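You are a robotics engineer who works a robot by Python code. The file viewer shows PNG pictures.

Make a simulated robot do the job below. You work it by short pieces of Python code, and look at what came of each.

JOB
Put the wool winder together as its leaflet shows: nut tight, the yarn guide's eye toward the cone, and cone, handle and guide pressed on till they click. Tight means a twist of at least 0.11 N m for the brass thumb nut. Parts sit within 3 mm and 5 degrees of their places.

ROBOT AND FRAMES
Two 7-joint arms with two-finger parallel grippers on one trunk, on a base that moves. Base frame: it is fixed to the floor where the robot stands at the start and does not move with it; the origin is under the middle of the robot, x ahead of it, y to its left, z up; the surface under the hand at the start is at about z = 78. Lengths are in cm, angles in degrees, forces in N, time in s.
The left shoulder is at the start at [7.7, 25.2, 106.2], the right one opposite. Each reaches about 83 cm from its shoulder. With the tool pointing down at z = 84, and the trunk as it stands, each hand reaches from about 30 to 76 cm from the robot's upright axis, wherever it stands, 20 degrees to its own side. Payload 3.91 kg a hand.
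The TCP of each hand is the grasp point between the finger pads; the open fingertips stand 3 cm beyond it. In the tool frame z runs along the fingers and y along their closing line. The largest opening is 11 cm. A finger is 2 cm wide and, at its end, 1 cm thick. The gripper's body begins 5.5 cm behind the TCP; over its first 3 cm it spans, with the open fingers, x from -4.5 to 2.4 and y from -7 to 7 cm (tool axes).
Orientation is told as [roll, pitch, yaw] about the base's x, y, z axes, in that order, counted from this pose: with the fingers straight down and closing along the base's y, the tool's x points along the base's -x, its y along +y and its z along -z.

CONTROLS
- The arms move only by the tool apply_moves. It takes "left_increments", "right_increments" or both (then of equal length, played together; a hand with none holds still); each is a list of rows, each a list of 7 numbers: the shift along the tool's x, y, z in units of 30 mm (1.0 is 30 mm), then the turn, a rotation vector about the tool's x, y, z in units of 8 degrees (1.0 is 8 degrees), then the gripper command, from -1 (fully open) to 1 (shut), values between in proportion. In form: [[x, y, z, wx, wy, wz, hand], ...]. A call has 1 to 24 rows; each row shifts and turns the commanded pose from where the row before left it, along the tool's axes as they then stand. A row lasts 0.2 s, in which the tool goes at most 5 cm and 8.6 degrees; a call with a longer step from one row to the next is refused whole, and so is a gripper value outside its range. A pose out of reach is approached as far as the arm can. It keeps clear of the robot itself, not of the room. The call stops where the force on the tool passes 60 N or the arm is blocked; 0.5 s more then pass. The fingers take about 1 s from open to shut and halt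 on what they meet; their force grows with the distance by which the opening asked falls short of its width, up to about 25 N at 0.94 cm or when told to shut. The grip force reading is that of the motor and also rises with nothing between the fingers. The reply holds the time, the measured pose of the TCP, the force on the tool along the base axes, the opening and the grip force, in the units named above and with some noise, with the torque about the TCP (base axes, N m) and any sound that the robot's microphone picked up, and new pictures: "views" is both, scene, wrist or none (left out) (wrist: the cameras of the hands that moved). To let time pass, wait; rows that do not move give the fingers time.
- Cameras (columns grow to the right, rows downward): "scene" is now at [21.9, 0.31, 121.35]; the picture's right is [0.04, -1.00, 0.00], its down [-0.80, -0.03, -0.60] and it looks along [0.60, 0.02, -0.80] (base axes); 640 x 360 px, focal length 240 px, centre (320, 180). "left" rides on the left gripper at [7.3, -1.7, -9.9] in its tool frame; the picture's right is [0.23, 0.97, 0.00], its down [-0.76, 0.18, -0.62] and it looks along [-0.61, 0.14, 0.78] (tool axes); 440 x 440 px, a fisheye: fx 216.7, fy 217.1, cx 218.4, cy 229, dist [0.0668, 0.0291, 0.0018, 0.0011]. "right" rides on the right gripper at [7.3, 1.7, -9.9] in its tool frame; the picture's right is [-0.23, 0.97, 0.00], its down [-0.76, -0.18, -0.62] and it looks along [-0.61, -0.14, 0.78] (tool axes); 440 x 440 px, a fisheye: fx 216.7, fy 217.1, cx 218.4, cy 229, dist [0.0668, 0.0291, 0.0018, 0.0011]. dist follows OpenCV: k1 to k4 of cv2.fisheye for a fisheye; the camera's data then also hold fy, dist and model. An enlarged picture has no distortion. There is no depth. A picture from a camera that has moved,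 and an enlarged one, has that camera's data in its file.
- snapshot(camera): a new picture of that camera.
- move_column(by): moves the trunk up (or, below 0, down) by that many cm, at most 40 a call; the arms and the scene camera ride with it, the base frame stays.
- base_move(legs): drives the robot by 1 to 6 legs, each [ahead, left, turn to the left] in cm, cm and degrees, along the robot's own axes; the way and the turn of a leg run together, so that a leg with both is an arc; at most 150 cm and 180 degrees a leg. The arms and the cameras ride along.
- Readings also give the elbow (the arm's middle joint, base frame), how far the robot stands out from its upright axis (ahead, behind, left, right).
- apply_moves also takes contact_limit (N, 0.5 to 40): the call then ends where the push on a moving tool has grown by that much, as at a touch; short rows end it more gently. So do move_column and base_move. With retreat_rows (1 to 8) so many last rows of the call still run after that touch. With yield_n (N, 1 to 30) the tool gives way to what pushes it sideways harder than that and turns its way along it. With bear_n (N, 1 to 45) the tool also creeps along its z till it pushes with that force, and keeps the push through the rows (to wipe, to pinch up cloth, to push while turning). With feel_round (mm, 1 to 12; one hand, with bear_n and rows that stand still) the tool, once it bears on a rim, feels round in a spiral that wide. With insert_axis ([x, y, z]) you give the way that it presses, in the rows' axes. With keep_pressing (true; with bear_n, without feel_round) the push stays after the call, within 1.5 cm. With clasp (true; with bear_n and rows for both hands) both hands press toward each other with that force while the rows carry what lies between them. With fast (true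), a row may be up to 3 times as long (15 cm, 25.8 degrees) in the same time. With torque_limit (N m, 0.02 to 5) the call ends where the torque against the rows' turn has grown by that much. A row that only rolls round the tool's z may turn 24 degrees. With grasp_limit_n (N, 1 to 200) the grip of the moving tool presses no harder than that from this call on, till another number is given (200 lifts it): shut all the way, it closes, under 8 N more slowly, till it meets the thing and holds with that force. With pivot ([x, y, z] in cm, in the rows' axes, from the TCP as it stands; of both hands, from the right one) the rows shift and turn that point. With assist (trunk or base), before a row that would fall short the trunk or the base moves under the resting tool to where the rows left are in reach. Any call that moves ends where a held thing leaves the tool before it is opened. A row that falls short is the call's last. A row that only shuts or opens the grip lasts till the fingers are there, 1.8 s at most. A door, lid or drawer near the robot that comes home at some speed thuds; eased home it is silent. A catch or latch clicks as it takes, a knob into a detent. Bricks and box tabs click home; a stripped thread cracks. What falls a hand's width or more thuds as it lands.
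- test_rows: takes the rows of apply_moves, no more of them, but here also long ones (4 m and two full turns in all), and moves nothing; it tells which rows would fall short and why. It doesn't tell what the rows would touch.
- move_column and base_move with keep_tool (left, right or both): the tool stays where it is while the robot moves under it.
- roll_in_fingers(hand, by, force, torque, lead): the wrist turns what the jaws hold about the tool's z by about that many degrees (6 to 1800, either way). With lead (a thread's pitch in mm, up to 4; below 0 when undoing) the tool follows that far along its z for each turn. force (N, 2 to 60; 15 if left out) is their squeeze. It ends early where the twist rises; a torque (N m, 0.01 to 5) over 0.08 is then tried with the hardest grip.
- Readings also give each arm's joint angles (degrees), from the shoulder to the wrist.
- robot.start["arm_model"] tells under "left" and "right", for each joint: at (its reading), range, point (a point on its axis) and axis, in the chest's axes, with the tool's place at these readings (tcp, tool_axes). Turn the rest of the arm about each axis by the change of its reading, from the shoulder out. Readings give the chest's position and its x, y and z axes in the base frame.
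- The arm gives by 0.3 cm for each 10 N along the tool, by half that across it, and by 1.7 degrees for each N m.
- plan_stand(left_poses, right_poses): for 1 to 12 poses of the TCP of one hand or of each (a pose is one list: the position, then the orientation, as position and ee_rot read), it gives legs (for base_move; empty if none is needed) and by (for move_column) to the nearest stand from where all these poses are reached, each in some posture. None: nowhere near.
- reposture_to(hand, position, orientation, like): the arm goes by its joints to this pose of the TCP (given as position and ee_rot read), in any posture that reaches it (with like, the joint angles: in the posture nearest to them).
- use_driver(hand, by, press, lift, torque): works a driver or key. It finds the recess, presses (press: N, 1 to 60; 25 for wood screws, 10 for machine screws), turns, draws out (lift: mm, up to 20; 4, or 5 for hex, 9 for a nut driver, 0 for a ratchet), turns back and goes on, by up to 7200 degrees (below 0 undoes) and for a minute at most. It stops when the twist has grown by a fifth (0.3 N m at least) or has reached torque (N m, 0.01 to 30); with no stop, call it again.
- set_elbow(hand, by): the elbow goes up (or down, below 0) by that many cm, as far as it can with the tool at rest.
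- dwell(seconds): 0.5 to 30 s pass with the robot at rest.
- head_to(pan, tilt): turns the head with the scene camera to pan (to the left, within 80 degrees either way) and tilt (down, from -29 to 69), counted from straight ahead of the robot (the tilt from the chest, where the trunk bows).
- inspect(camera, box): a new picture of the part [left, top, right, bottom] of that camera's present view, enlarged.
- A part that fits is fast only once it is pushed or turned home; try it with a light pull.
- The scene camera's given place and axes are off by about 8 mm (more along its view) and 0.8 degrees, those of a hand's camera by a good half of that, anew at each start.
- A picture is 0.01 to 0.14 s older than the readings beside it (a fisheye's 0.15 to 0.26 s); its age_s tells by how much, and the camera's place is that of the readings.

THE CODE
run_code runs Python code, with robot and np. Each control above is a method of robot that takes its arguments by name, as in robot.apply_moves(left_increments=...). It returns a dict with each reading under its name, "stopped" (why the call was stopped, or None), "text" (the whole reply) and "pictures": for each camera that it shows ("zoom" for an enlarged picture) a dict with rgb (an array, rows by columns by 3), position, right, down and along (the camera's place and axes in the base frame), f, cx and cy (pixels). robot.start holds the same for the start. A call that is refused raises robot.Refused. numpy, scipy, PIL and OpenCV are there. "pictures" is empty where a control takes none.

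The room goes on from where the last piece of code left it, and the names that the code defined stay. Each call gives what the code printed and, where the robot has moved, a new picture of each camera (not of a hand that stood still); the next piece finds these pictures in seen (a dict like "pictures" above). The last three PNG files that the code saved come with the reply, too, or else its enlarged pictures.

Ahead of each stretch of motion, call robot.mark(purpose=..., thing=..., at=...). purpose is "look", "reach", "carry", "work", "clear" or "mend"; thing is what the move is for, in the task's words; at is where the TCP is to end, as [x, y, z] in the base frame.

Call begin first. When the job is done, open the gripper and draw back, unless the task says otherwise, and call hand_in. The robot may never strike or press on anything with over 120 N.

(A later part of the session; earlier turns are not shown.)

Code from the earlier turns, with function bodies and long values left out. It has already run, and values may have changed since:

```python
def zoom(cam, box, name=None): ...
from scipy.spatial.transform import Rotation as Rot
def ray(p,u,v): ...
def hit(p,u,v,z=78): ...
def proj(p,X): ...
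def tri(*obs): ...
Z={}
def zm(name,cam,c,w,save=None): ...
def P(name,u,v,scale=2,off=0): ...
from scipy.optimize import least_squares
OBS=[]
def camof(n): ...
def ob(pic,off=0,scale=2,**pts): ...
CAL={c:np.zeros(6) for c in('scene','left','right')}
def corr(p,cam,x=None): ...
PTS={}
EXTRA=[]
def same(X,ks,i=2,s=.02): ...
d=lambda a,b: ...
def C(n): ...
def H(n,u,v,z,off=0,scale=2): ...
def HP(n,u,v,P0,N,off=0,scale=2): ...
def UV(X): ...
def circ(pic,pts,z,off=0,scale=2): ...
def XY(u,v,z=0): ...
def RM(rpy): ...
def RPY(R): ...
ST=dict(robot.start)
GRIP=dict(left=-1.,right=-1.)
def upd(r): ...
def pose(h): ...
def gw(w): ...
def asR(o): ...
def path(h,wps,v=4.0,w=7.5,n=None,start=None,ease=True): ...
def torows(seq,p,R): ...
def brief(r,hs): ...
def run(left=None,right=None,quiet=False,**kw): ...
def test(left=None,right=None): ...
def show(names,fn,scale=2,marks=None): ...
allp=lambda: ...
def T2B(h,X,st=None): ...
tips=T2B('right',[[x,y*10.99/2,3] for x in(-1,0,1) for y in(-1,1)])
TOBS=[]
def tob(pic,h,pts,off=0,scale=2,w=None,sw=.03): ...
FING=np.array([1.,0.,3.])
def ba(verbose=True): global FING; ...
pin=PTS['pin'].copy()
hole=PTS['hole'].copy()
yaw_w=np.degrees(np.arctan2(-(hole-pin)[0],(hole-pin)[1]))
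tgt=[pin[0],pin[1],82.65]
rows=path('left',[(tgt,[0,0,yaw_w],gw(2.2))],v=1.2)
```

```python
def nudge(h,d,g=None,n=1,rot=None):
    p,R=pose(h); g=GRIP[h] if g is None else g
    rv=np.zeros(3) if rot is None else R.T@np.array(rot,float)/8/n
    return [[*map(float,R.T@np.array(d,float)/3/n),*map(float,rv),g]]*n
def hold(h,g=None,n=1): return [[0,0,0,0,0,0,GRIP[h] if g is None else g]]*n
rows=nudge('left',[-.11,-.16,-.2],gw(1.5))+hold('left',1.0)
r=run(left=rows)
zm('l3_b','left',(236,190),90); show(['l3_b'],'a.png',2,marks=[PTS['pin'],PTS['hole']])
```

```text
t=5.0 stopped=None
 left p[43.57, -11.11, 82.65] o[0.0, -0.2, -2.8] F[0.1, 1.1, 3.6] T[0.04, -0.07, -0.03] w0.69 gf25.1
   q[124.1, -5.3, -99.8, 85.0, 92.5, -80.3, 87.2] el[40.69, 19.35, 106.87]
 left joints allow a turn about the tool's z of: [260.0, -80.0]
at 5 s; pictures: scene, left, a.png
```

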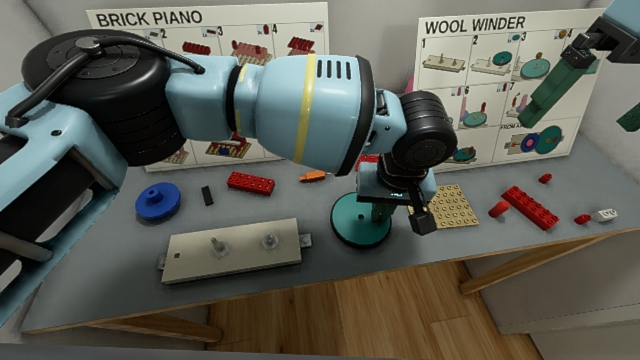

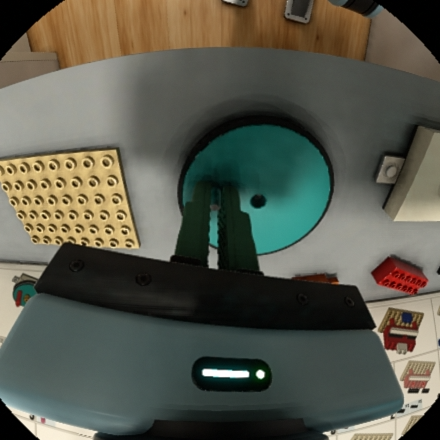

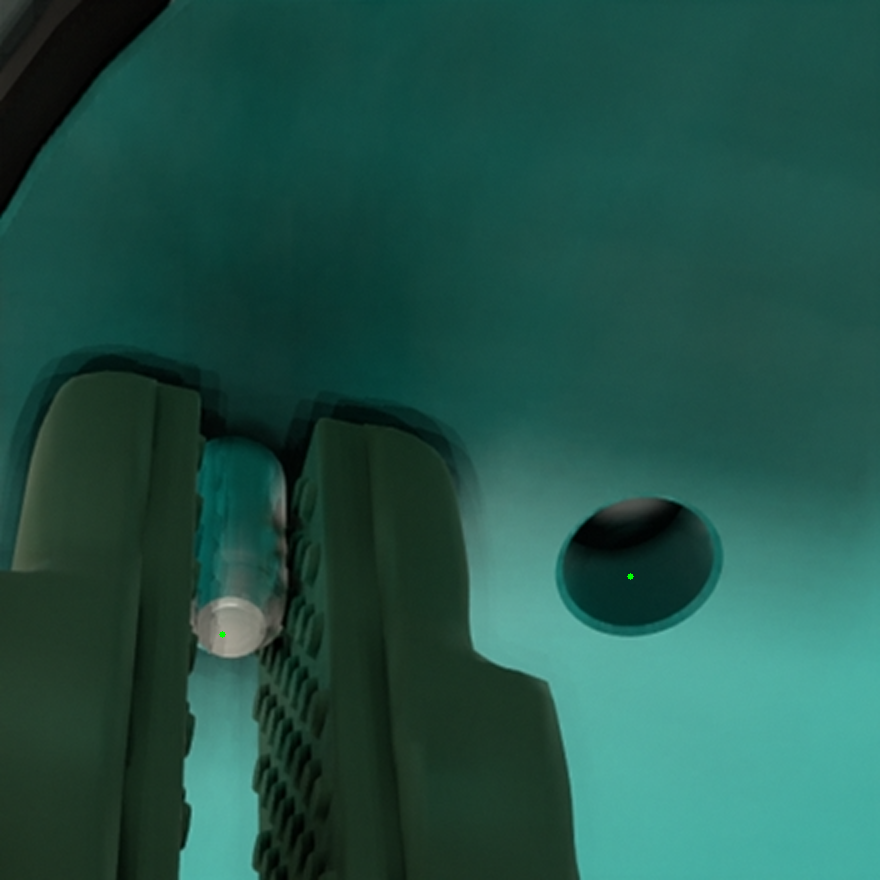

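```python
ax=(PTS['post2top']+PTS['w2'])/2
yawB=np.degrees(np.arctan2(-(PTS['sq']-PTS['w2'])[0],(PTS['sq']-PTS['w2'])[1])); print(yawB)
yawB=11.3
tg=np.array([ax[0],ax[1],88.2])-RM([0,0,yawB])@[0,3.3,0]
robot.mark(purpose='carry',thing='crank wheel',at=[float(tg[0]),float(tg[1]),85.0])
p,R=pose('left')
rows=path('left',[(p+[-.3,.8,4.5],None,None),([41.5,-4.5,89.5],[0,0,3],None),(tg,[0,0,yawB],None)],v=2.6)+hold('left')
r=run(left=rows); print(tg)
zm('l4_b','left',(236,190),90); zm('l4_w','left',(290,170),240); show(['l4_b','l4_w'],'a.png',2,marks=[PTS['post1top'],PTS['sq'],PTS['c1'],PTS['c4'],PTS['post2top']])
```

```text
11.15172269716887
t=7.3 stopped=None
 left p[38.18, 5.57, 87.87] o[-0.2, 0.0, 11.6] F[-0.5, -0.5, -1.3] T[-0.02, 0.01, -0.01] w0.69 gf24.8
   q[130.8, 24.5, -97.2, 122.3, 94.7, -82.8, 108.6] el[38.96, 36.31, 110.6]
 left joints allow a turn about the tool's z of: [280.0, -60.0]
[38.23  5.55 88.2 ]
at 7 s; pictures: scene, left, a.png
```

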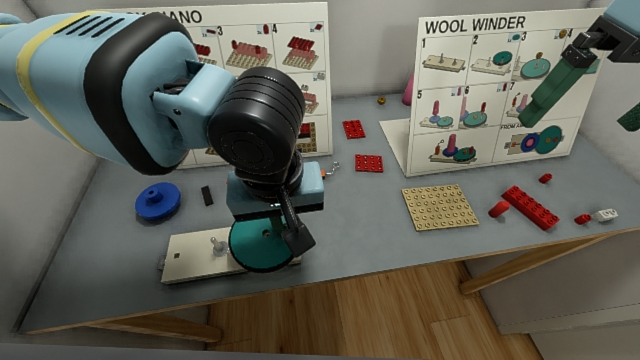

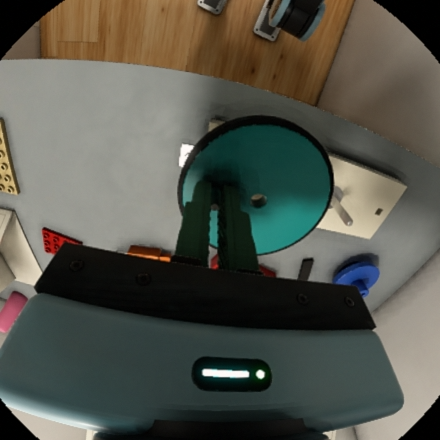

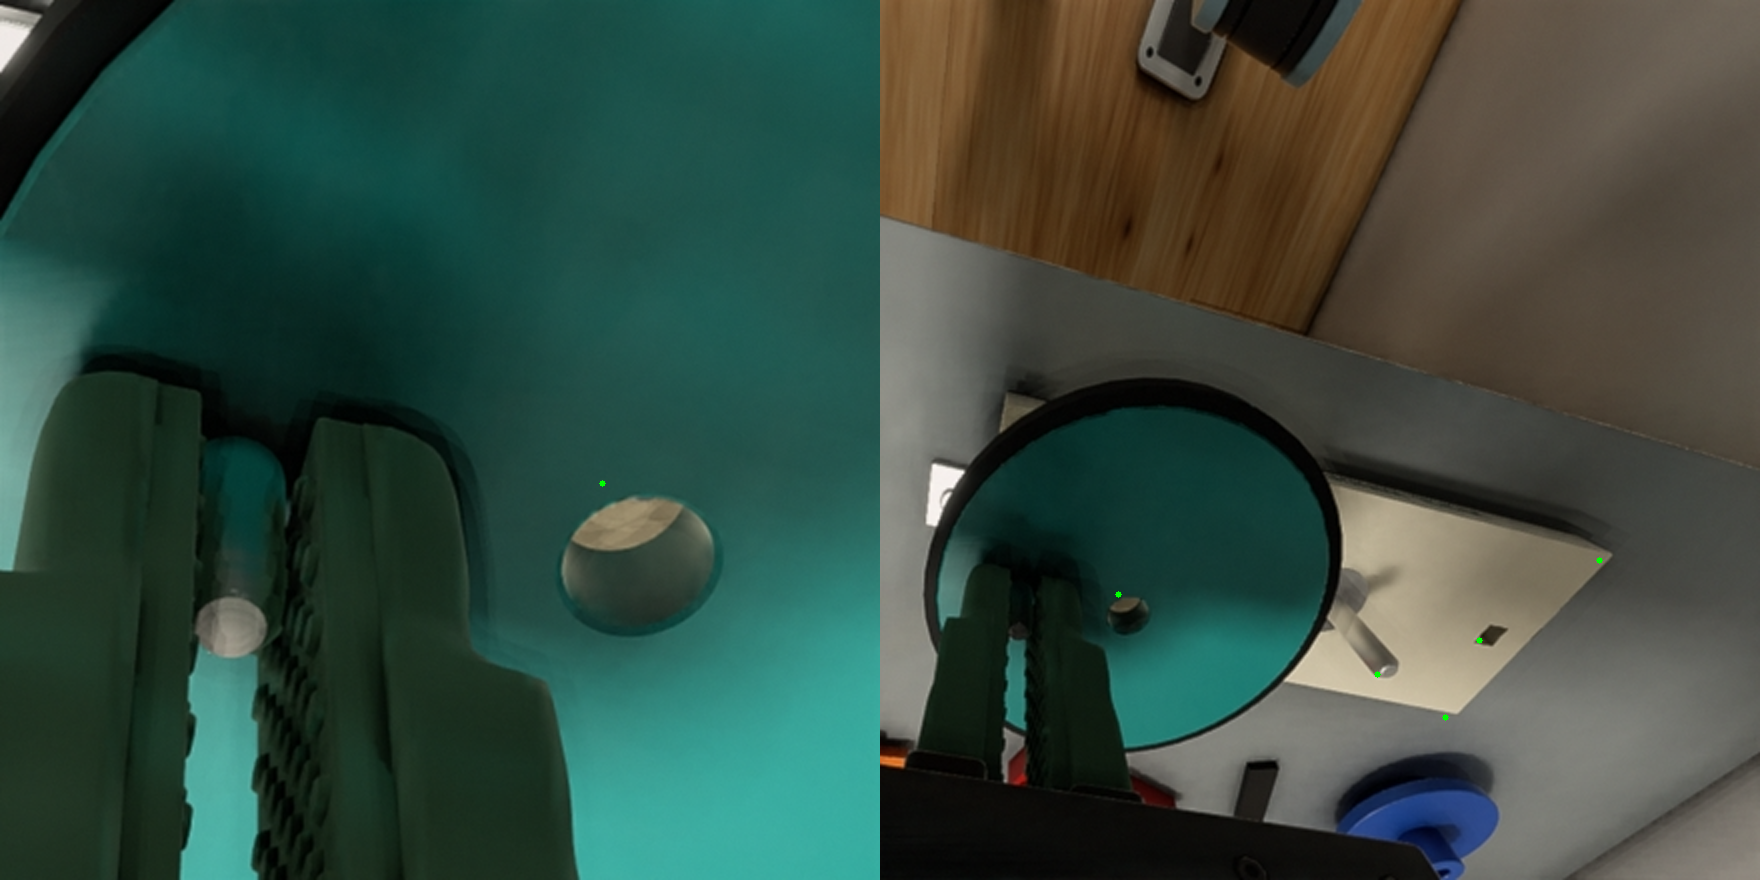

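```python
def settle(hs=('left',),t=.5):
    r=upd(robot.dwell(seconds=t)); brief(r,hs); return r
settle()
zm('l5_b','left',(236,190),90); zm('l5_w','left',(362,205),110); zm('l5_x','left',(200,145),70)
mk=[PTS[k] for k in('post1top','sq','c1','c4','c3','bolt','post2top')]
show(['l5_w','l5_x'],'a.png',2,marks=mk)
show([zm('s5','scene',(235,248),160)],'b.png',2,marks=mk)
```

```text
t=7.8 stopped=None
 left p[38.18, 5.57, 87.84] o[-0.1, 0.0, 11.5] F[-0.6, -0.2, -1.8] T[-0.06, -0.05, -0.01] w0.69 gf25.4
   q[130.8, 24.5, -97.2, 122.3, 94.6, -82.8, 108.6] el[38.96, 36.31, 110.6]
at 8 s; pictures: scene, a.png, b.png
```

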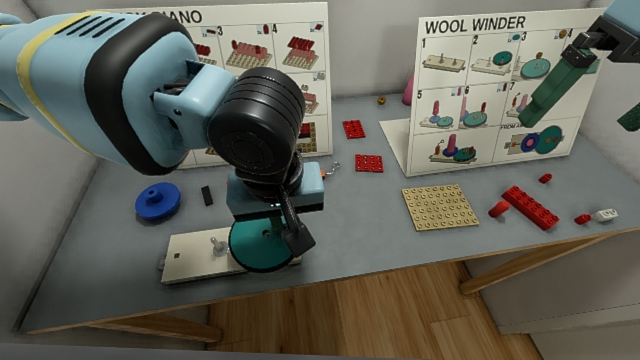

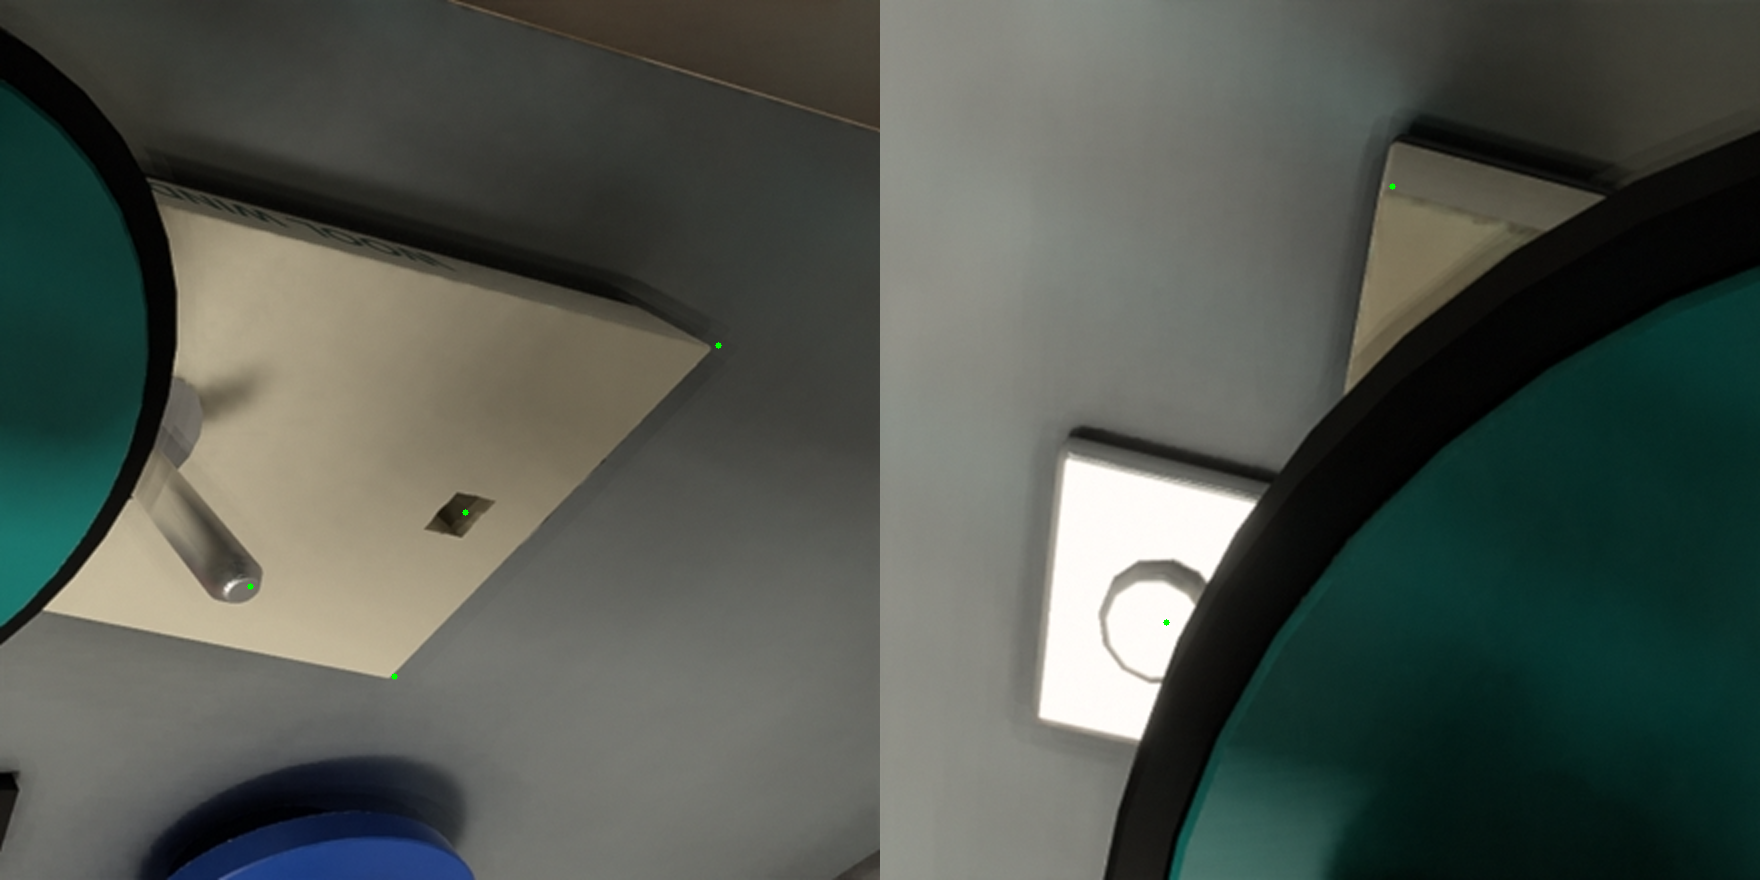

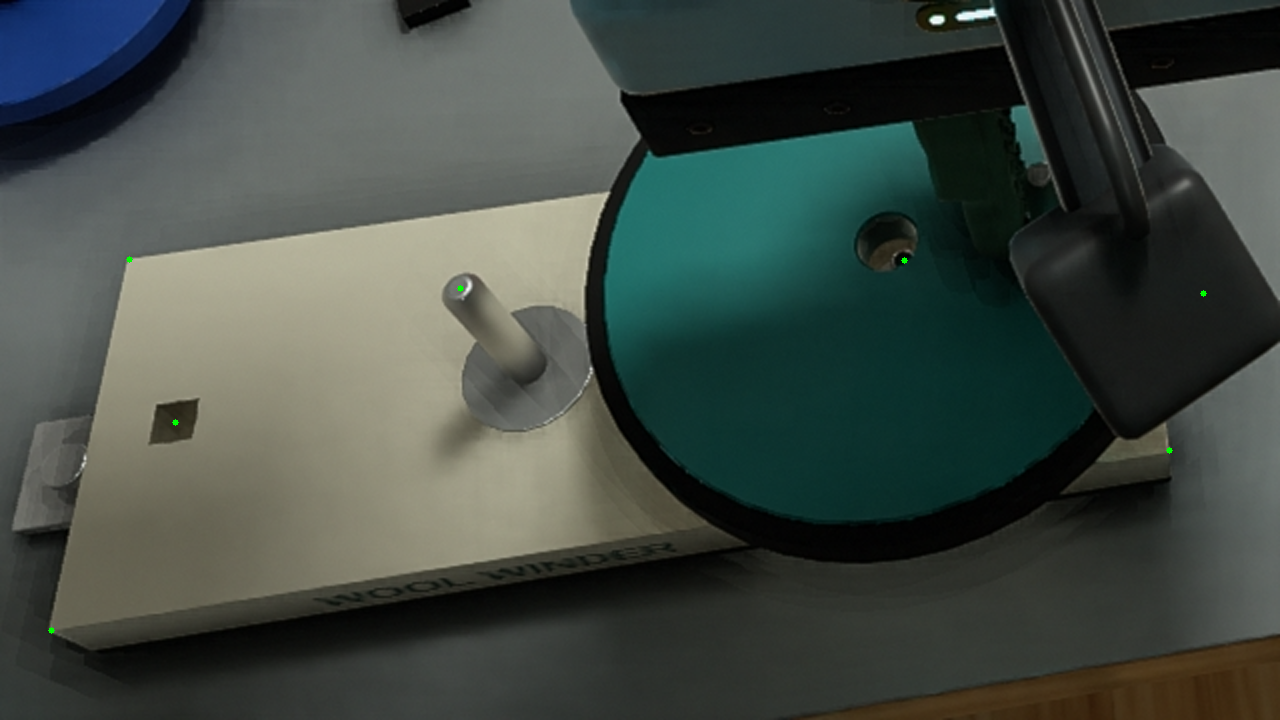

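```python
OBS[:]=[o for o in OBS if not o[1].startswith('l2_')]
ob('l5_w',c4=(711,349),c1=(389,678),sq=(460,515),post1top=(238,588))
ob('l5_x',880,c3=(1385,190),bolt=(1157,625))
ob('l5_b',h5=(640,565),p5=(231,627)); ob('s5',h5=(887,242),p5=(1038,174))
ba(['h5','p5','post2top','w2','post1top','w1','sq','blue','tanA','c1'])
p,R=pose('left'); print(R.T@(PTS['h5']-p),R.T@(PTS['p5']-p))
print(H('l5_b',640,565,p[2]-3.27),H('s5',887,242,p[2]-3.27))
```

```text
scene [ 0.18  0.41  0.15 -0.68  1.03 -0.21] [0.09 0.08 0.06 0.1  0.11 0.05]
left [ 0.12 -0.04 -0.33 -0.52  0.14  0.18] [0.03 0.04 0.07 0.05 0.08 0.06]
right [ 0.05 -0.24 -0.03 -0.1  -0.01  0.08] [0.04 0.05 0.07 0.1  0.11 0.05]
fing [0.97 0.08 2.96] [ 0.56  0.01  0.01  0.11 -0.01] res [-0.2 -0.5  0.5 -0.4 -0.   0.3 -0.2  0.1 -0.1 -0.4 -0.8 -0.7  1.5 -0.1 -0.9  1.  -0.6  0.5 -0.  -1.7 -1.6  1.5 -0.7  0.6 -0.8  0.7]
rms 0.44642689408557995 bad []
blue [45.42 31.93 82.81] [0.1  0.14 0.18]
c1 [38.24 26.64 80.1 ] [0.06 0.07 0.08]
h5 [37.47  8.8  84.38] [0.11 0.09 0.23]
p5 [38.18  5.59 86.32] [0.2  0.09 0.35]
post1top [36.11 17.03 84.5 ] [0.05 0.05 0.09]
post2top [37.71  8.75 82.82] [0.04 0.04 0.09]
sq [34.67 24.22 80.1 ] [0.06 0.07 0.08]
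tanA [ 51.02 -17.18  78.64] [0.05 0.04 0.08]
w1 [36.08 17.03 80.24] [0.05 0.05 0.11]
w2 [37.69  8.75 80.27] [0.05 0.04 0.1 ]
[0.05 3.32 3.45] [-0.    0.02  1.52]
[37.39  8.72 84.57] [37.37  8.76 84.57]
at 8 s; pictures: none, as the robot has not moved
```

```python
rows=nudge('left',[.24,-.02,-.5],n=1)+nudge('left',[0,0,-2.7],n=6)
r=run(left=rows,contact_limit=5)
zm('l6_b','left',(236,190),90); show(['l6_b'],'a.png',2,marks=[PTS['post2top']])
```

```text
t=9.6 stopped=None
 left p[38.49, 5.65, 84.77] o[0.3, -0.2, 11.5] F[0.6, 3.1, 2.6] T[0.12, -0.03, -0.04] w0.69 gf24.9
   q[127.6, 23.8, -99.7, 121.4, 90.3, -81.2, 108.7] el[39.27, 36.02, 108.91]
 left joints allow a turn about the tool's z of: [280.0, -60.0]
at 10 s; pictures: scene, left, a.png
```

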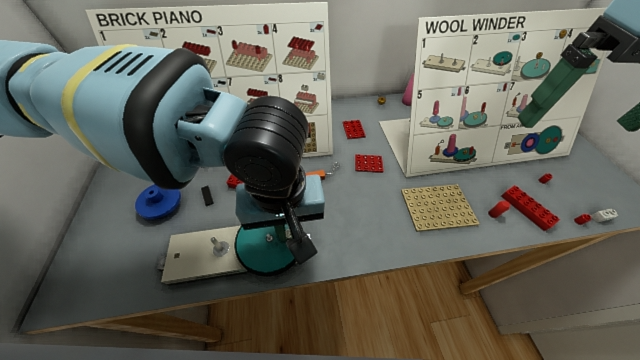

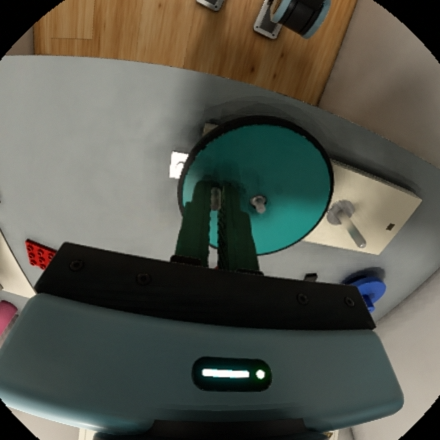

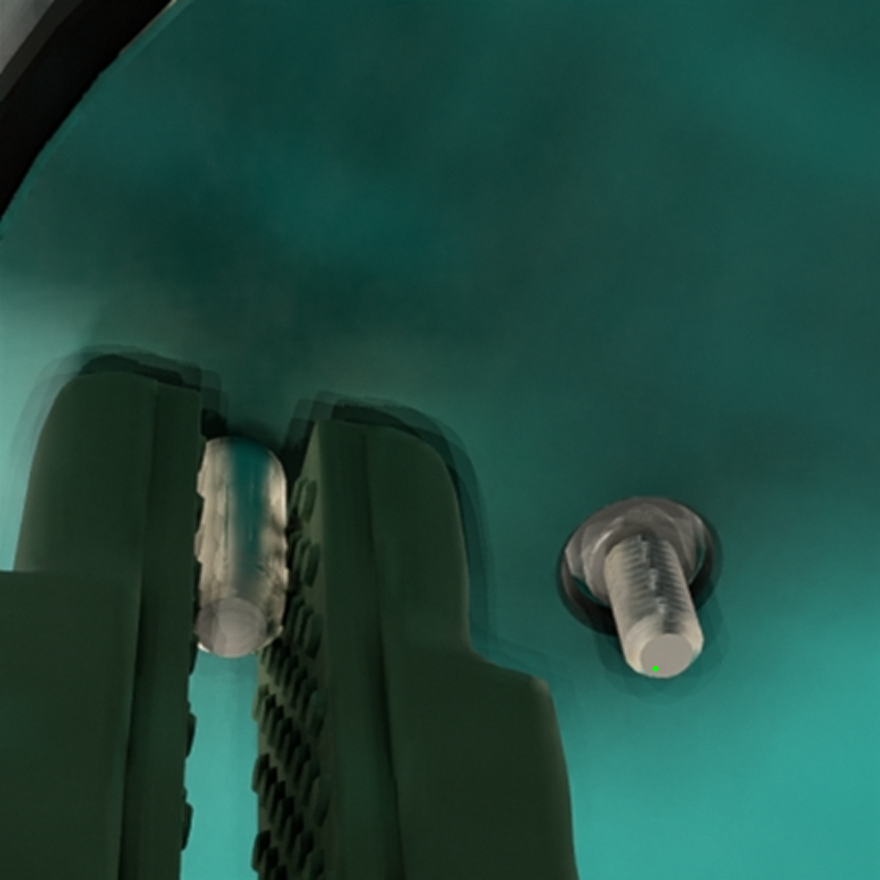

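```python
AM=robot.start['arm_model']
def chest(st=None):
    st=ST if st is None else st
    return np.array(st['chest position'],float),np.array(st['chest axes'],float).T
def fk(h,q,ch=None):
    m=AM[h]; c,Rc=chest() if ch is None else ch
    R=np.eye(3);t=np.zeros(3);P=[];A=[];Rs=[]
    for i in range(7):
        pt=np.array(m['point'][i]);a=np.array(m['axis'][i])
        P.append(R@pt+t);A.append(R@a)
        Q=Rot.from_rotvec(a/np.linalg.norm(a)*np.radians(q[i]-m['at'][i])).as_matrix()
        t=t+R@(pt-Q@pt);R=R@Q;Rs.append(Rc@R)
    tcp=R@np.array(m['tcp'])+t;TR=R@np.array(m['tool_axes']).T
    return dict(P=np.array(P)@Rc.T+c,A=np.array(A)@Rc.T,tcp=Rc@tcp+c,R=Rc@TR)
f=fk('left',ST['left_joint angles']);print(f['tcp'],RPY(f['R']),ST['left_position'],f['P'],f['A'],sep='\n')
def ring(c,a,r,n=60):
    a=a/np.linalg.norm(a);b=np.cross(a,[.3,.2,.9]);b/=np.linalg.norm(b);d=np.cross(a,b);t=np.linspace(0,2*np.pi,n)
    return c+r*(np.outer(np.cos(t),b)+np.outer(np.sin(t),d))
Z['s6']=robot.snapshot(camera='scene')['pictures']['scene']
W=f['P'][5];a4=f['A'][4]
rings=[ring(W+a4*s,a4,r) for s,r in((8,5.5),(14,5.0),(19,3.5))]+[ring(W+f['A'][5]*s,f['A'][5],3.5) for s in(-3.5,3.5)]
show([zm('s6z','scene',(180,130),360)],'a.png',2,marks=rings)
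Z['r6']=robot.snapshot(camera='right')['pictures']['right']
show(['r6'],'b.png',3,marks=rings)
```

```text
[38.53  5.66 84.91]
[ 0.15 -0.04 11.54]
[38.49, 5.65, 84.77]
[[  7.78  18.37 106.23]
 [  7.78  25.37 106.23]
 [ 16.88  29.4  107.08]
 [ 39.33  36.1  108.68]
 [ 41.1   26.08 107.16]
 [ 38.53   5.61 103.91]
 [ 38.53   5.62  98.41]]
[[ 0.   -1.    0.  ]
 [-0.09  0.    1.  ]
 [-0.91 -0.4  -0.09]
 [ 0.02  0.15 -0.99]
 [ 0.12  0.98  0.16]
 [-0.99  0.12  0.  ]
 [-0.   -0.    1.  ]]
at 10 s; pictures: a.png, b.png
```

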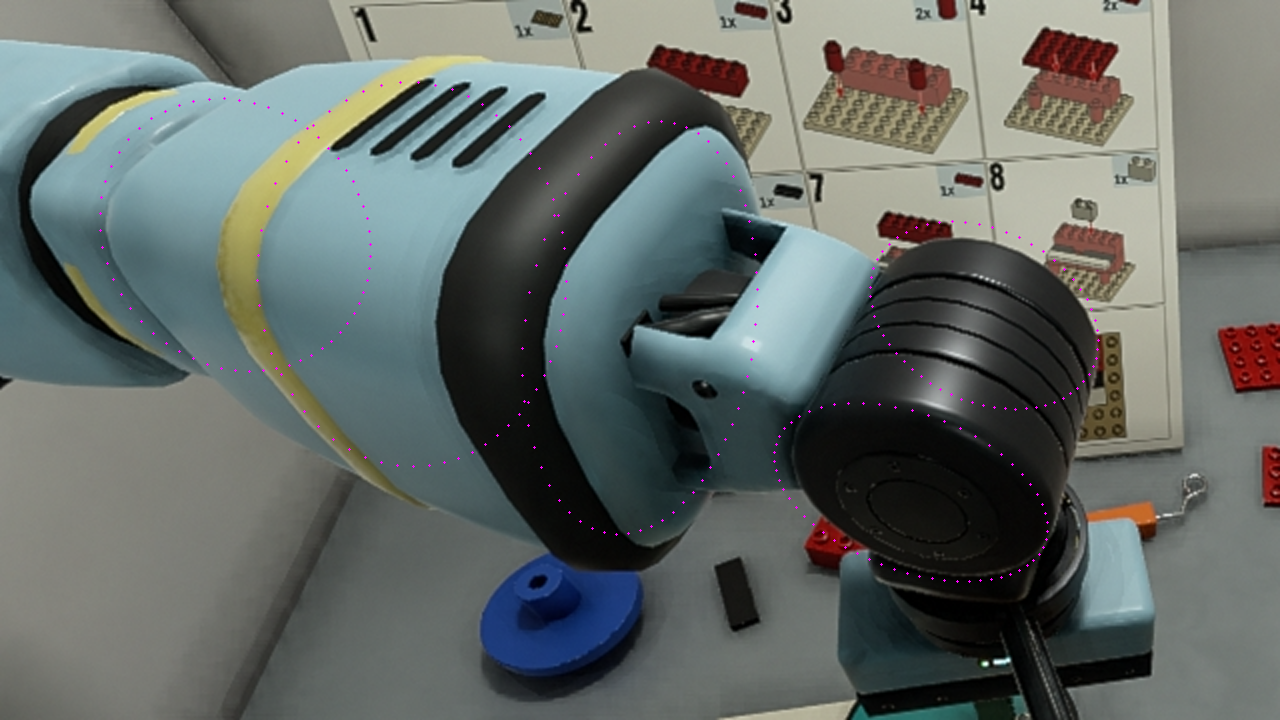

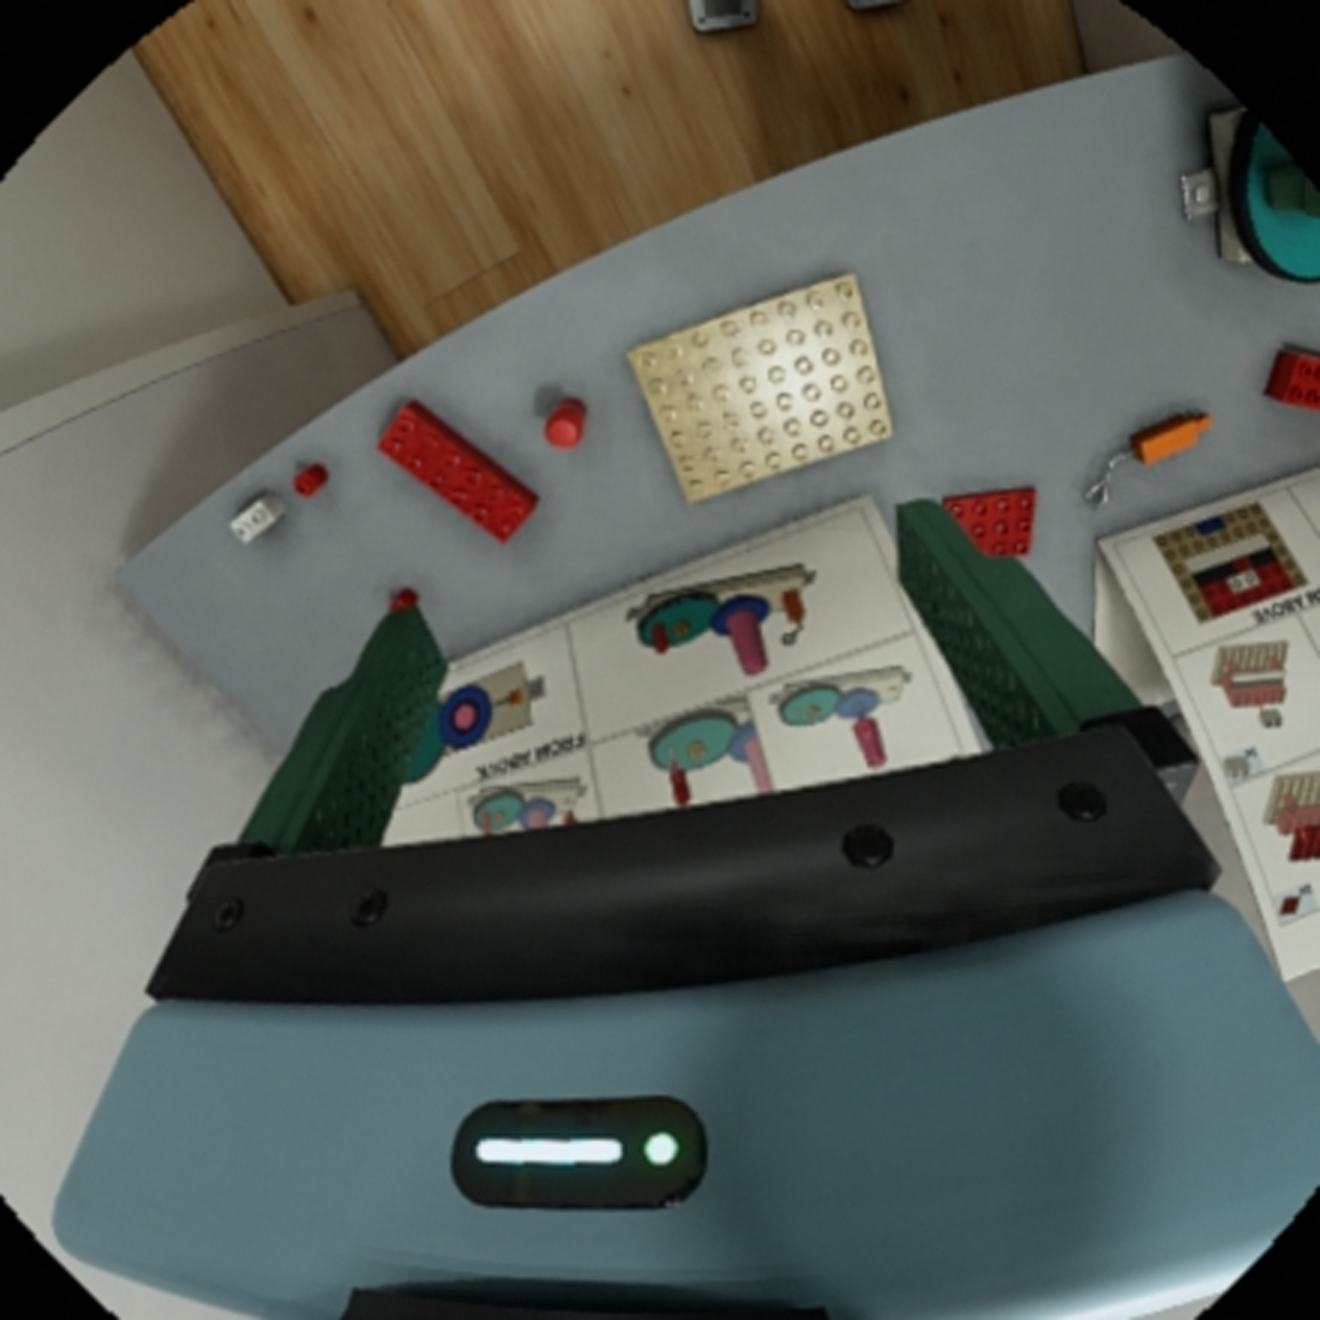

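```python
def sring(c,e1,e2,a,b,n=2.6,N=120):
    t=np.linspace(0,2*np.pi,N);x=np.sign(np.cos(t))*abs(np.cos(t))**(2/n);y=np.sign(np.sin(t))*abs(np.sin(t))**(2/n)
    return c+np.outer(a*x,e1)+np.outer(b*y,e2)
e1=f['A'][5];e2=np.cross(a4,e1)
rings=[sring(W+a4*s,e1,e2,a,b,n) for s,a,b,n in((7.6,5.2,5.2,2.6),(10,5.9,5.9,2.6),(16,4.9,4.9,2.6))]+[ring(W+e1*s,e1,3.3) for s in(-2.9,2.9)]
show(['s6z'],'a.png',2,marks=rings)
```

```text
at 10 s; pictures: a.png
```

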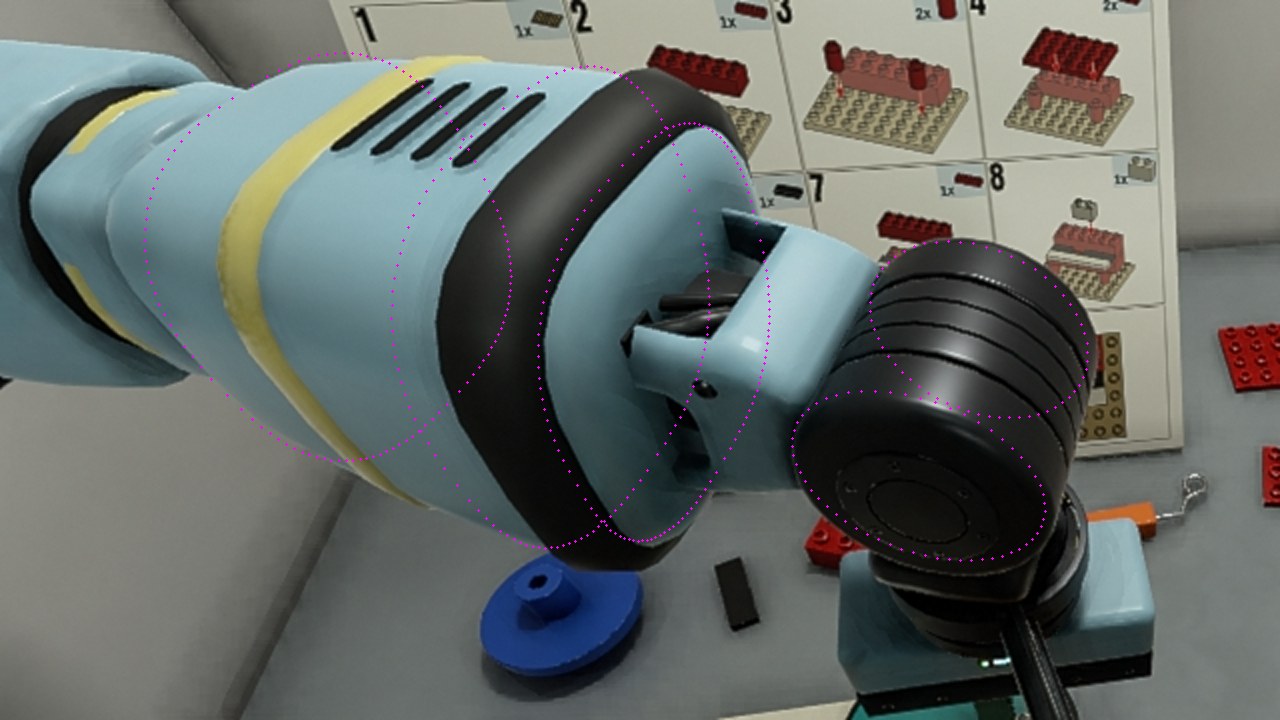

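```python
aT=np.radians(11.3); MT=np.array([[np.cos(aT),np.sin(aT),0],[-np.sin(aT),np.cos(aT),0],[0,0,1]])
def rect(A,B,T): return (np.array(A,float),np.array(B,float)-A,np.array(T,float)-A)
# in table coordinates (u,v,z)
LEAF=dict(winder=rect([50.0,-29.35,78.3],[50.15,-71.3,78.3],[65.45,-29.3,104.3]),brick=rect([59.0,-14.15,78.3],[59.95,27.8,78.3],[74.1,-14.5,104.5]))
WALL=81.8
def drect(Q,rc):
    A,a,b=rc;D=Q-A;s=np.clip(D@a/(a@a),0,1);t=np.clip(D@b/(b@b),0,1);return np.linalg.norm(D-np.outer(s,a)-np.outer(t,b),axis=1)
def box(x,y,z,n=5):
    g=np.array(np.meshgrid(np.linspace(*x,n),np.linspace(*y,n+2),np.linspace(*z,n))).reshape(3,-1).T;return g
def cloud(h,q,ch=None,w=4.):
    f=fk(h,q,ch);P,A=f['P'],f['A'];W=P[5];a4=A[4]*np.sign(A[4]@(P[4]-W));e1=A[5];e2=np.cross(a4,e1)
    parts={}
    parts['fore']=np.vstack([sring(W+a4*s,e1,e2,a*k,a*k,2.8,40) for s,a in((4,3.),(6,3.),(7.5,5.3),(8.3,5.9),(9,6.1),(10,5.85),(11.5,5.6),(13,5.4),(14.5,5.15),(16,4.9),(18,4.4),(20,4.),(22,4.6),(24,4.8),(26,5)) for k in(1,.6,.25)])
    parts['wrist']=np.vstack([ring(W+e1*s,e1,rr,24) for s,rr in((-3.3,2.9),(-2.8,3.3),(0,3.3),(2.8,3.3),(3.3,2.9))]+[ring(f['tcp']-f['R'][:,2]*s,f['R'][:,2],3.6,24) for s in(11,13,15)])
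    sg=-1 if h=='left' else 1
    g=np.vstack([box((-2.4,2.4),(-5.4,5.4),(-10.5,-5.5)),box((-4.5,-2),(-3,3),(-10.5,-5.5)),box((-1,1),(-w/2-1.6,w/2+1.6),(-6,3)),box((5.8,10.2),(sg*1.9-2,sg*1.9+2),(-13,-8.8),3)])
    parts['hand']=f['tcp']+g@f['R'].T
    E=P[3];S=P[1]
    parts['elbow']=np.vstack([ring(E+A[3]*s,A[3],6.3,24) for s in(-5,0,5)])
    parts['upper']=np.vstack([ring(S+(E-S)*t,E-S,6.5,16) for t in np.linspace(0,1,8)])
    return parts,f
def clear(h,q,ch=None,w=4.):
    parts,f=cloud(h,q,ch,w);out={}
    for k,X in parts.items():
        Q=X@MT.T
        for n,rc in LEAF.items(): out[k+'-'+n]=drect(Q,rc).min()
        out[k+'-wall']=(WALL-Q[:,0]).min(); out[k+'-side']=min((40-Q[:,1]).min(),(Q[:,1]+83).min())
    return out
def worst(o,n=4): return {k:round(float(v),1) for k,v in sorted(o.items(),key=lambda t:t[1])[:n]}
CH0=(np.array([5.87+.33,0.01+.37,107.23]),np.array(robot.start['chest axes']).T)
def standch(u,v,hd,ch=CH0):
    Rz=Rot.from_euler('z',hd+11.3,degrees=True).as_matrix();return XY(u,v,0)+Rz@ch[0],Rz@ch[1]
def swivel(h,f):
    S,E,W=f['P'][1],f['P'][3],f['P'][5];n=(W-S)/np.linalg.norm(W-S);up=np.array([0,0,1.])-n*n[2];up/=np.linalg.norm(up);o=np.cross(up,n)*(1 if h=='left' else -1)
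    return np.degrees(np.arctan2((E-S)@o,(E-S)@up))   # 0 = elbow up, 90 = outward
def ik(h,p,R,sw,ch=None,q0=None):
    rg=np.array(AM[h]['range']);q0=np.clip(np.array([130,25,-50,90,40,-50,40.] if q0 is None else q0,float),rg[:,0]+.1,rg[:,1]-.1)
    def F(q):
        f=fk(h,q,ch);return np.r_[f['tcp']-p,Rot.from_matrix(R.T@f['R']).as_rotvec(degrees=True)*.3,(swivel(h,f)-sw)*.1]
    s=least_squares(F,q0,bounds=(rg[:,0],rg[:,1]),max_nfev=60);return s.x,np.linalg.norm(s.fun)
print('now swivel',swivel('left',fk('left',ST['left_joint angles'])),swivel('right',fk('right',ST['right_joint angles'])))
NUT=XY(76.9,-32.15,81.3);CONE=XY(76.5,-40.55,86.5)
import time;t0=time.time()
for (u,v,hd) in((23,-30,0),(20,-28,-20),(20,-32,-20),(19,-30,-30),(20,-36,-30),(20,-22,-30)):
    ch=standch(u,v,hd);q=None
    for sw in(0,15,30,45):
        q,e=ik('left',NUT,RM([0,-2,11.3]),sw,ch,q)
        print('L',(u,v,hd),sw,round(e,2),q.round(0),worst(clear('left',q,ch)))
print(time.time()-t0)
```

```text
now swivel 81.80190004291185 60.98162041357094
L (23, -30, 0) 0 2.18 [ 152.  -15. -147.   79.  146.  -45.   54.] {'fore-winder': 0.6, 'hand-wall': 0.8, 'wrist-wall': 1.5, 'fore-wall': 4.0}
L (23, -30, 0) 15 0.7 [ 152.  -15. -147.   78.  147.  -45.   53.] {'hand-wall': 0.7, 'fore-winder': 0.9, 'wrist-wall': 1.3, 'fore-wall': 3.8}
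L (23, -30, 0) 30 0.0 [ 149.  -11. -141.   78.  137.  -49.   58.] {'hand-wall': 0.6, 'wrist-wall': 1.2, 'fore-winder': 1.6, 'fore-wall': 3.3}
L (23, -30, 0) 45 0.0 [ 142.   -4. -130.   78.  121.  -56.   66.] {'hand-wall': 0.6, 'wrist-wall': 1.4, 'fore-brick': 2.6, 'fore-winder': 2.6}
L (20, -28, -20) 0 3.46 [ 152.   12. -147.   94.  125.  -46.   72.] {'hand-wall': 0.7, 'wrist-wall': 1.6, 'fore-wall': 1.8, 'fore-winder': 3.1}
L (20, -28, -20) 15 1.97 [ 152.   13. -147.   94.  125.  -45.   72.] {'hand-wall': 0.6, 'wrist-wall': 1.6, 'fore-wall': 1.7, 'fore-winder': 3.3}
L (20, -28, -20) 30 0.48 [ 152.   13. -147.   95.  125.  -45.   72.] {'hand-wall': 0.6, 'wrist-wall': 1.5, 'fore-wall': 1.7, 'fore-winder': 3.5}
L (20, -28, -20) 45 0.0 [ 148.   19. -139.   95.  115.  -52.   77.] {'hand-wall': 0.6, 'fore-wall': 1.3, 'wrist-wall': 1.7, 'fore-brick': 2.8}
L (20, -32, -20) 0 3.81 [ 153.   19. -147.   99.  119.  -47.   73.] {'hand-wall': 0.6, 'wrist-wall': 1.6, 'fore-wall': 1.6, 'fore-winder': 3.3}
L (20, -32, -20) 15 2.32 [ 153.   19. -147.   99.  119.  -46.   73.] {'hand-wall': 0.6, 'fore-wall': 1.6, 'wrist-wall': 1.6, 'fore-winder': 3.5}
L (20, -32, -20) 30 0.84 [ 153.   20. -147.  100.  119.  -46.   73.] {'hand-wall': 0.6, 'fore-wall': 1.5, 'wrist-wall': 1.6, 'fore-winder': 3.6}
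L (20, -32, -20) 45 0.0 [ 150.   24. -141.  100.  112.  -50.   76.] {'hand-wall': 0.6, 'fore-wall': 1.3, 'wrist-wall': 1.7, 'fore-brick': 3.3}
L (19, -30, -30) 0 4.6 [ 154.   33. -147.  105.  109.  -51.   81.] {'hand-wall': 0.5, 'fore-wall': 0.6, 'wrist-wall': 1.6, 'fore-brick': 4.3}
L (19, -30, -30) 15 3.13 [ 154.   34. -147.  105.  109.  -51.   82.] {'hand-wall': 0.5, 'fore-wall': 0.6, 'wrist-wall': 1.6, 'fore-brick': 4.0}
L (19, -30, -30) 30 1.65 [ 155.   35. -147.  106.  108.  -50.   82.] {'hand-wall': 0.6, 'fore-wall': 0.6, 'wrist-wall': 1.7, 'fore-brick': 3.6}
L (19, -30, -30) 45 0.17 [ 155.   35. -147.  106.  108.  -50.   82.] {'hand-wall': 0.6, 'fore-wall': 0.7, 'wrist-wall': 1.7, 'fore-brick': 3.3}
L (20, -36, -30) 0 5.34 [ 156.   45. -147.  112.  101.  -56.   82.] {'fore-wall': 0.3, 'hand-wall': 0.4, 'wrist-wall': 1.4, 'fore-brick': 3.6}
L (20, -36, -30) 15 3.87 [ 156.   46. -147.  113.  100.  -56.   82.] {'fore-wall': 0.3, 'hand-wall': 0.4, 'wrist-wall': 1.5, 'fore-brick': 3.3}
L (20, -36, -30) 30 2.41 [ 157.   47. -147.  113.  100.  -55.   82.] {'fore-wall': 0.4, 'hand-wall': 0.5, 'wrist-wall': 1.6, 'fore-brick': 2.9}
L (20, -36, -30) 45 0.94 [ 157.   48. -147.  114.   99.  -55.   82.] {'hand-wall': 0.5, 'fore-wall': 0.6, 'wrist-wall': 1.6, 'fore-brick': 2.4}
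L (20, -22, -30) 0 3.8 [ 153.   19. -147.   97.  120.  -48.   81.] {'hand-wall': 0.7, 'fore-wall': 0.8, 'wrist-wall': 1.8, 'fore-winder': 4.2}
L (20, -22, -30) 15 2.31 [ 153.   19. -147.   97.  120.  -47.   81.] {'hand-wall': 0.6, 'fore-wall': 0.8, 'wrist-wall': 1.8, 'fore-winder': 4.4}
L (20, -22, -30) 30 0.83 [ 153.   20. -147.   97.  120.  -47.   81.] {'hand-wall': 0.6, 'fore-wall': 0.7, 'wrist-wall': 1.7, 'fore-brick': 4.4}
L (20, -22, -30) 45 0.0 [ 150.   24. -141.   98.  113.  -51.   84.] {'fore-wall': 0.4, 'hand-wall': 0.6, 'wrist-wall': 1.7, 'fore-brick': 3.1}
1.9601435661315918
at 10 s; pictures: none, as the robot has not moved
```

```python
for (u,v,hd) in((22,-30,-10),(22,-30,0),(21,-30,10),(20,-30,20)):
    ch=standch(u,v,hd)
    for zc in(87,89.5):
      for nm,q in(('flip',ST['right_joint angles']),('norm',[140,10,-120,80,120,-60,60])):
        for sw in(30,45,60):
            q,e=ik('right',XY(76.5,-40.55,zc),RM([0,-2,11.3]),sw,ch,q)
            if e<.3: print('R',(u,v,hd),zc,nm,sw,q.round(0),worst({k:x for k,x in clear('right',q,ch,6).items() if k!='hand-wall'},3))
```

```text
R (22, -30, -10) 87 norm 30 [ 155.   -4. -141.   81.  140.  -53.   42.] {'wrist-wall': 1.6, 'fore-winder': 2.2, 'hand-winder': 2.7}
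R (22, -30, -10) 87 norm 45 [ 148.    2. -129.   81.  125.  -60.   50.] {'fore-winder': 1.3, 'wrist-wall': 1.6, 'hand-winder': 2.7}
R (22, -30, -10) 87 norm 60 [ 140.    7. -117.   81.  111.  -69.   56.] {'fore-winder': 0.7, 'wrist-wall': 1.6, 'hand-winder': 2.7}
R (22, -30, -10) 89.5 norm 30 [ 157.   -4. -140.   81.  142.  -55.   41.] {'hand-winder': 1.4, 'wrist-wall': 1.6, 'fore-winder': 4.1}
R (22, -30, -10) 89.5 norm 45 [ 151.    3. -128.   81.  126.  -63.   50.] {'hand-winder': 1.4, 'wrist-wall': 1.6, 'fore-winder': 3.1}
R (22, -30, -10) 89.5 norm 60 [ 143.    8. -116.   81.  113.  -71.   55.] {'hand-winder': 1.4, 'wrist-wall': 1.6, 'fore-winder': 2.1}
R (22, -30, 0) 87 norm 30 [ 160.    7. -147.   94.  136.  -48.   49.] {'wrist-wall': 1.6, 'hand-winder': 2.7, 'fore-winder': 3.3}
R (22, -30, 0) 87 norm 45 [ 153.   15. -134.   94.  121.  -56.   58.] {'wrist-wall': 1.6, 'fore-winder': 2.4, 'hand-winder': 2.7}
R (22, -30, 0) 87 norm 60 [ 144.   22. -121.   94.  109.  -67.   63.] {'fore-winder': 1.6, 'wrist-wall': 1.7, 'hand-winder': 2.7}
R (22, -30, 0) 89.5 norm 30 [ 163.    8. -146.   94.  138.  -50.   47.] {'hand-winder': 1.4, 'wrist-wall': 1.6, 'fore-winder': 5.1}
R (22, -30, 0) 89.5 norm 45 [ 156.   16. -134.   94.  123.  -59.   56.] {'hand-winder': 1.4, 'wrist-wall': 1.6, 'fore-winder': 4.1}
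R (22, -30, 0) 89.5 norm 60 [ 147.   22. -120.   94.  111.  -69.   62.] {'hand-winder': 1.4, 'wrist-wall': 1.7, 'fore-winder': 2.9}
R (21, -30, 10) 87 flip 60 [-30. 145.  53. 103. 106. -65.  67.] {'wrist-wall': 1.8, 'fore-winder': 2.2, 'hand-winder': 2.7}
R (21, -30, 10) 87 norm 45 [ 159.   27. -142.  103.  118.  -54.   62.] {'wrist-wall': 1.7, 'hand-winder': 2.7, 'fore-winder': 3.0}
R (21, -30, 10) 87 norm 60 [ 150.   35. -127.  103.  106.  -65.   67.] {'wrist-wall': 1.8, 'fore-winder': 2.2, 'hand-winder': 2.7}
R (21, -30, 10) 89.5 flip 60 [-28. 145.  53. 103. 109. -67.  66.] {'hand-winder': 1.4, 'wrist-wall': 1.8, 'fore-winder': 3.5}
R (21, -30, 10) 89.5 norm 45 [ 162.   27. -142.  103.  121.  -56.   60.] {'hand-winder': 1.4, 'wrist-wall': 1.7, 'fore-wall': 4.0}
R (21, -30, 10) 89.5 norm 60 [ 152.   35. -127.  103.  109.  -67.   66.] {'hand-winder': 1.4, 'wrist-wall': 1.8, 'fore-winder': 3.5}
R (20, -30, 20) 87 flip 45 [-12. 142.  26. 111. 115. -52.  65.] {'wrist-wall': 1.7, 'hand-winder': 2.7, 'fore-wall': 3.2}
R (20, -30, 20) 87 flip 60 [-21. 132.  42. 111. 104. -64.  70.] {'wrist-wall': 1.9, 'fore-winder': 2.5, 'hand-winder': 2.7}
R (20, -30, 20) 87 norm 60 [ 159.   48. -138.  111.  104.  -64.   70.] {'wrist-wall': 1.9, 'fore-winder': 2.5, 'hand-winder': 2.7}
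R (20, -30, 20) 89.5 flip 45 [ -9. 142.  26. 111. 118. -54.  63.] {'hand-winder': 1.4, 'wrist-wall': 1.7, 'fore-wall': 3.5}
R (20, -30, 20) 89.5 flip 60 [-18. 132.  41. 111. 108. -66.  68.] {'hand-winder': 1.4, 'wrist-wall': 1.8, 'fore-wall': 3.2}
R (20, -30, 20) 89.5 norm 60 [ 162.   48. -139.  111.  108.  -66.   68.] {'hand-winder': 1.4, 'wrist-wall': 1.8, 'fore-wall': 3.2}
at 10 s; pictures: none, as the robot has not moved
```

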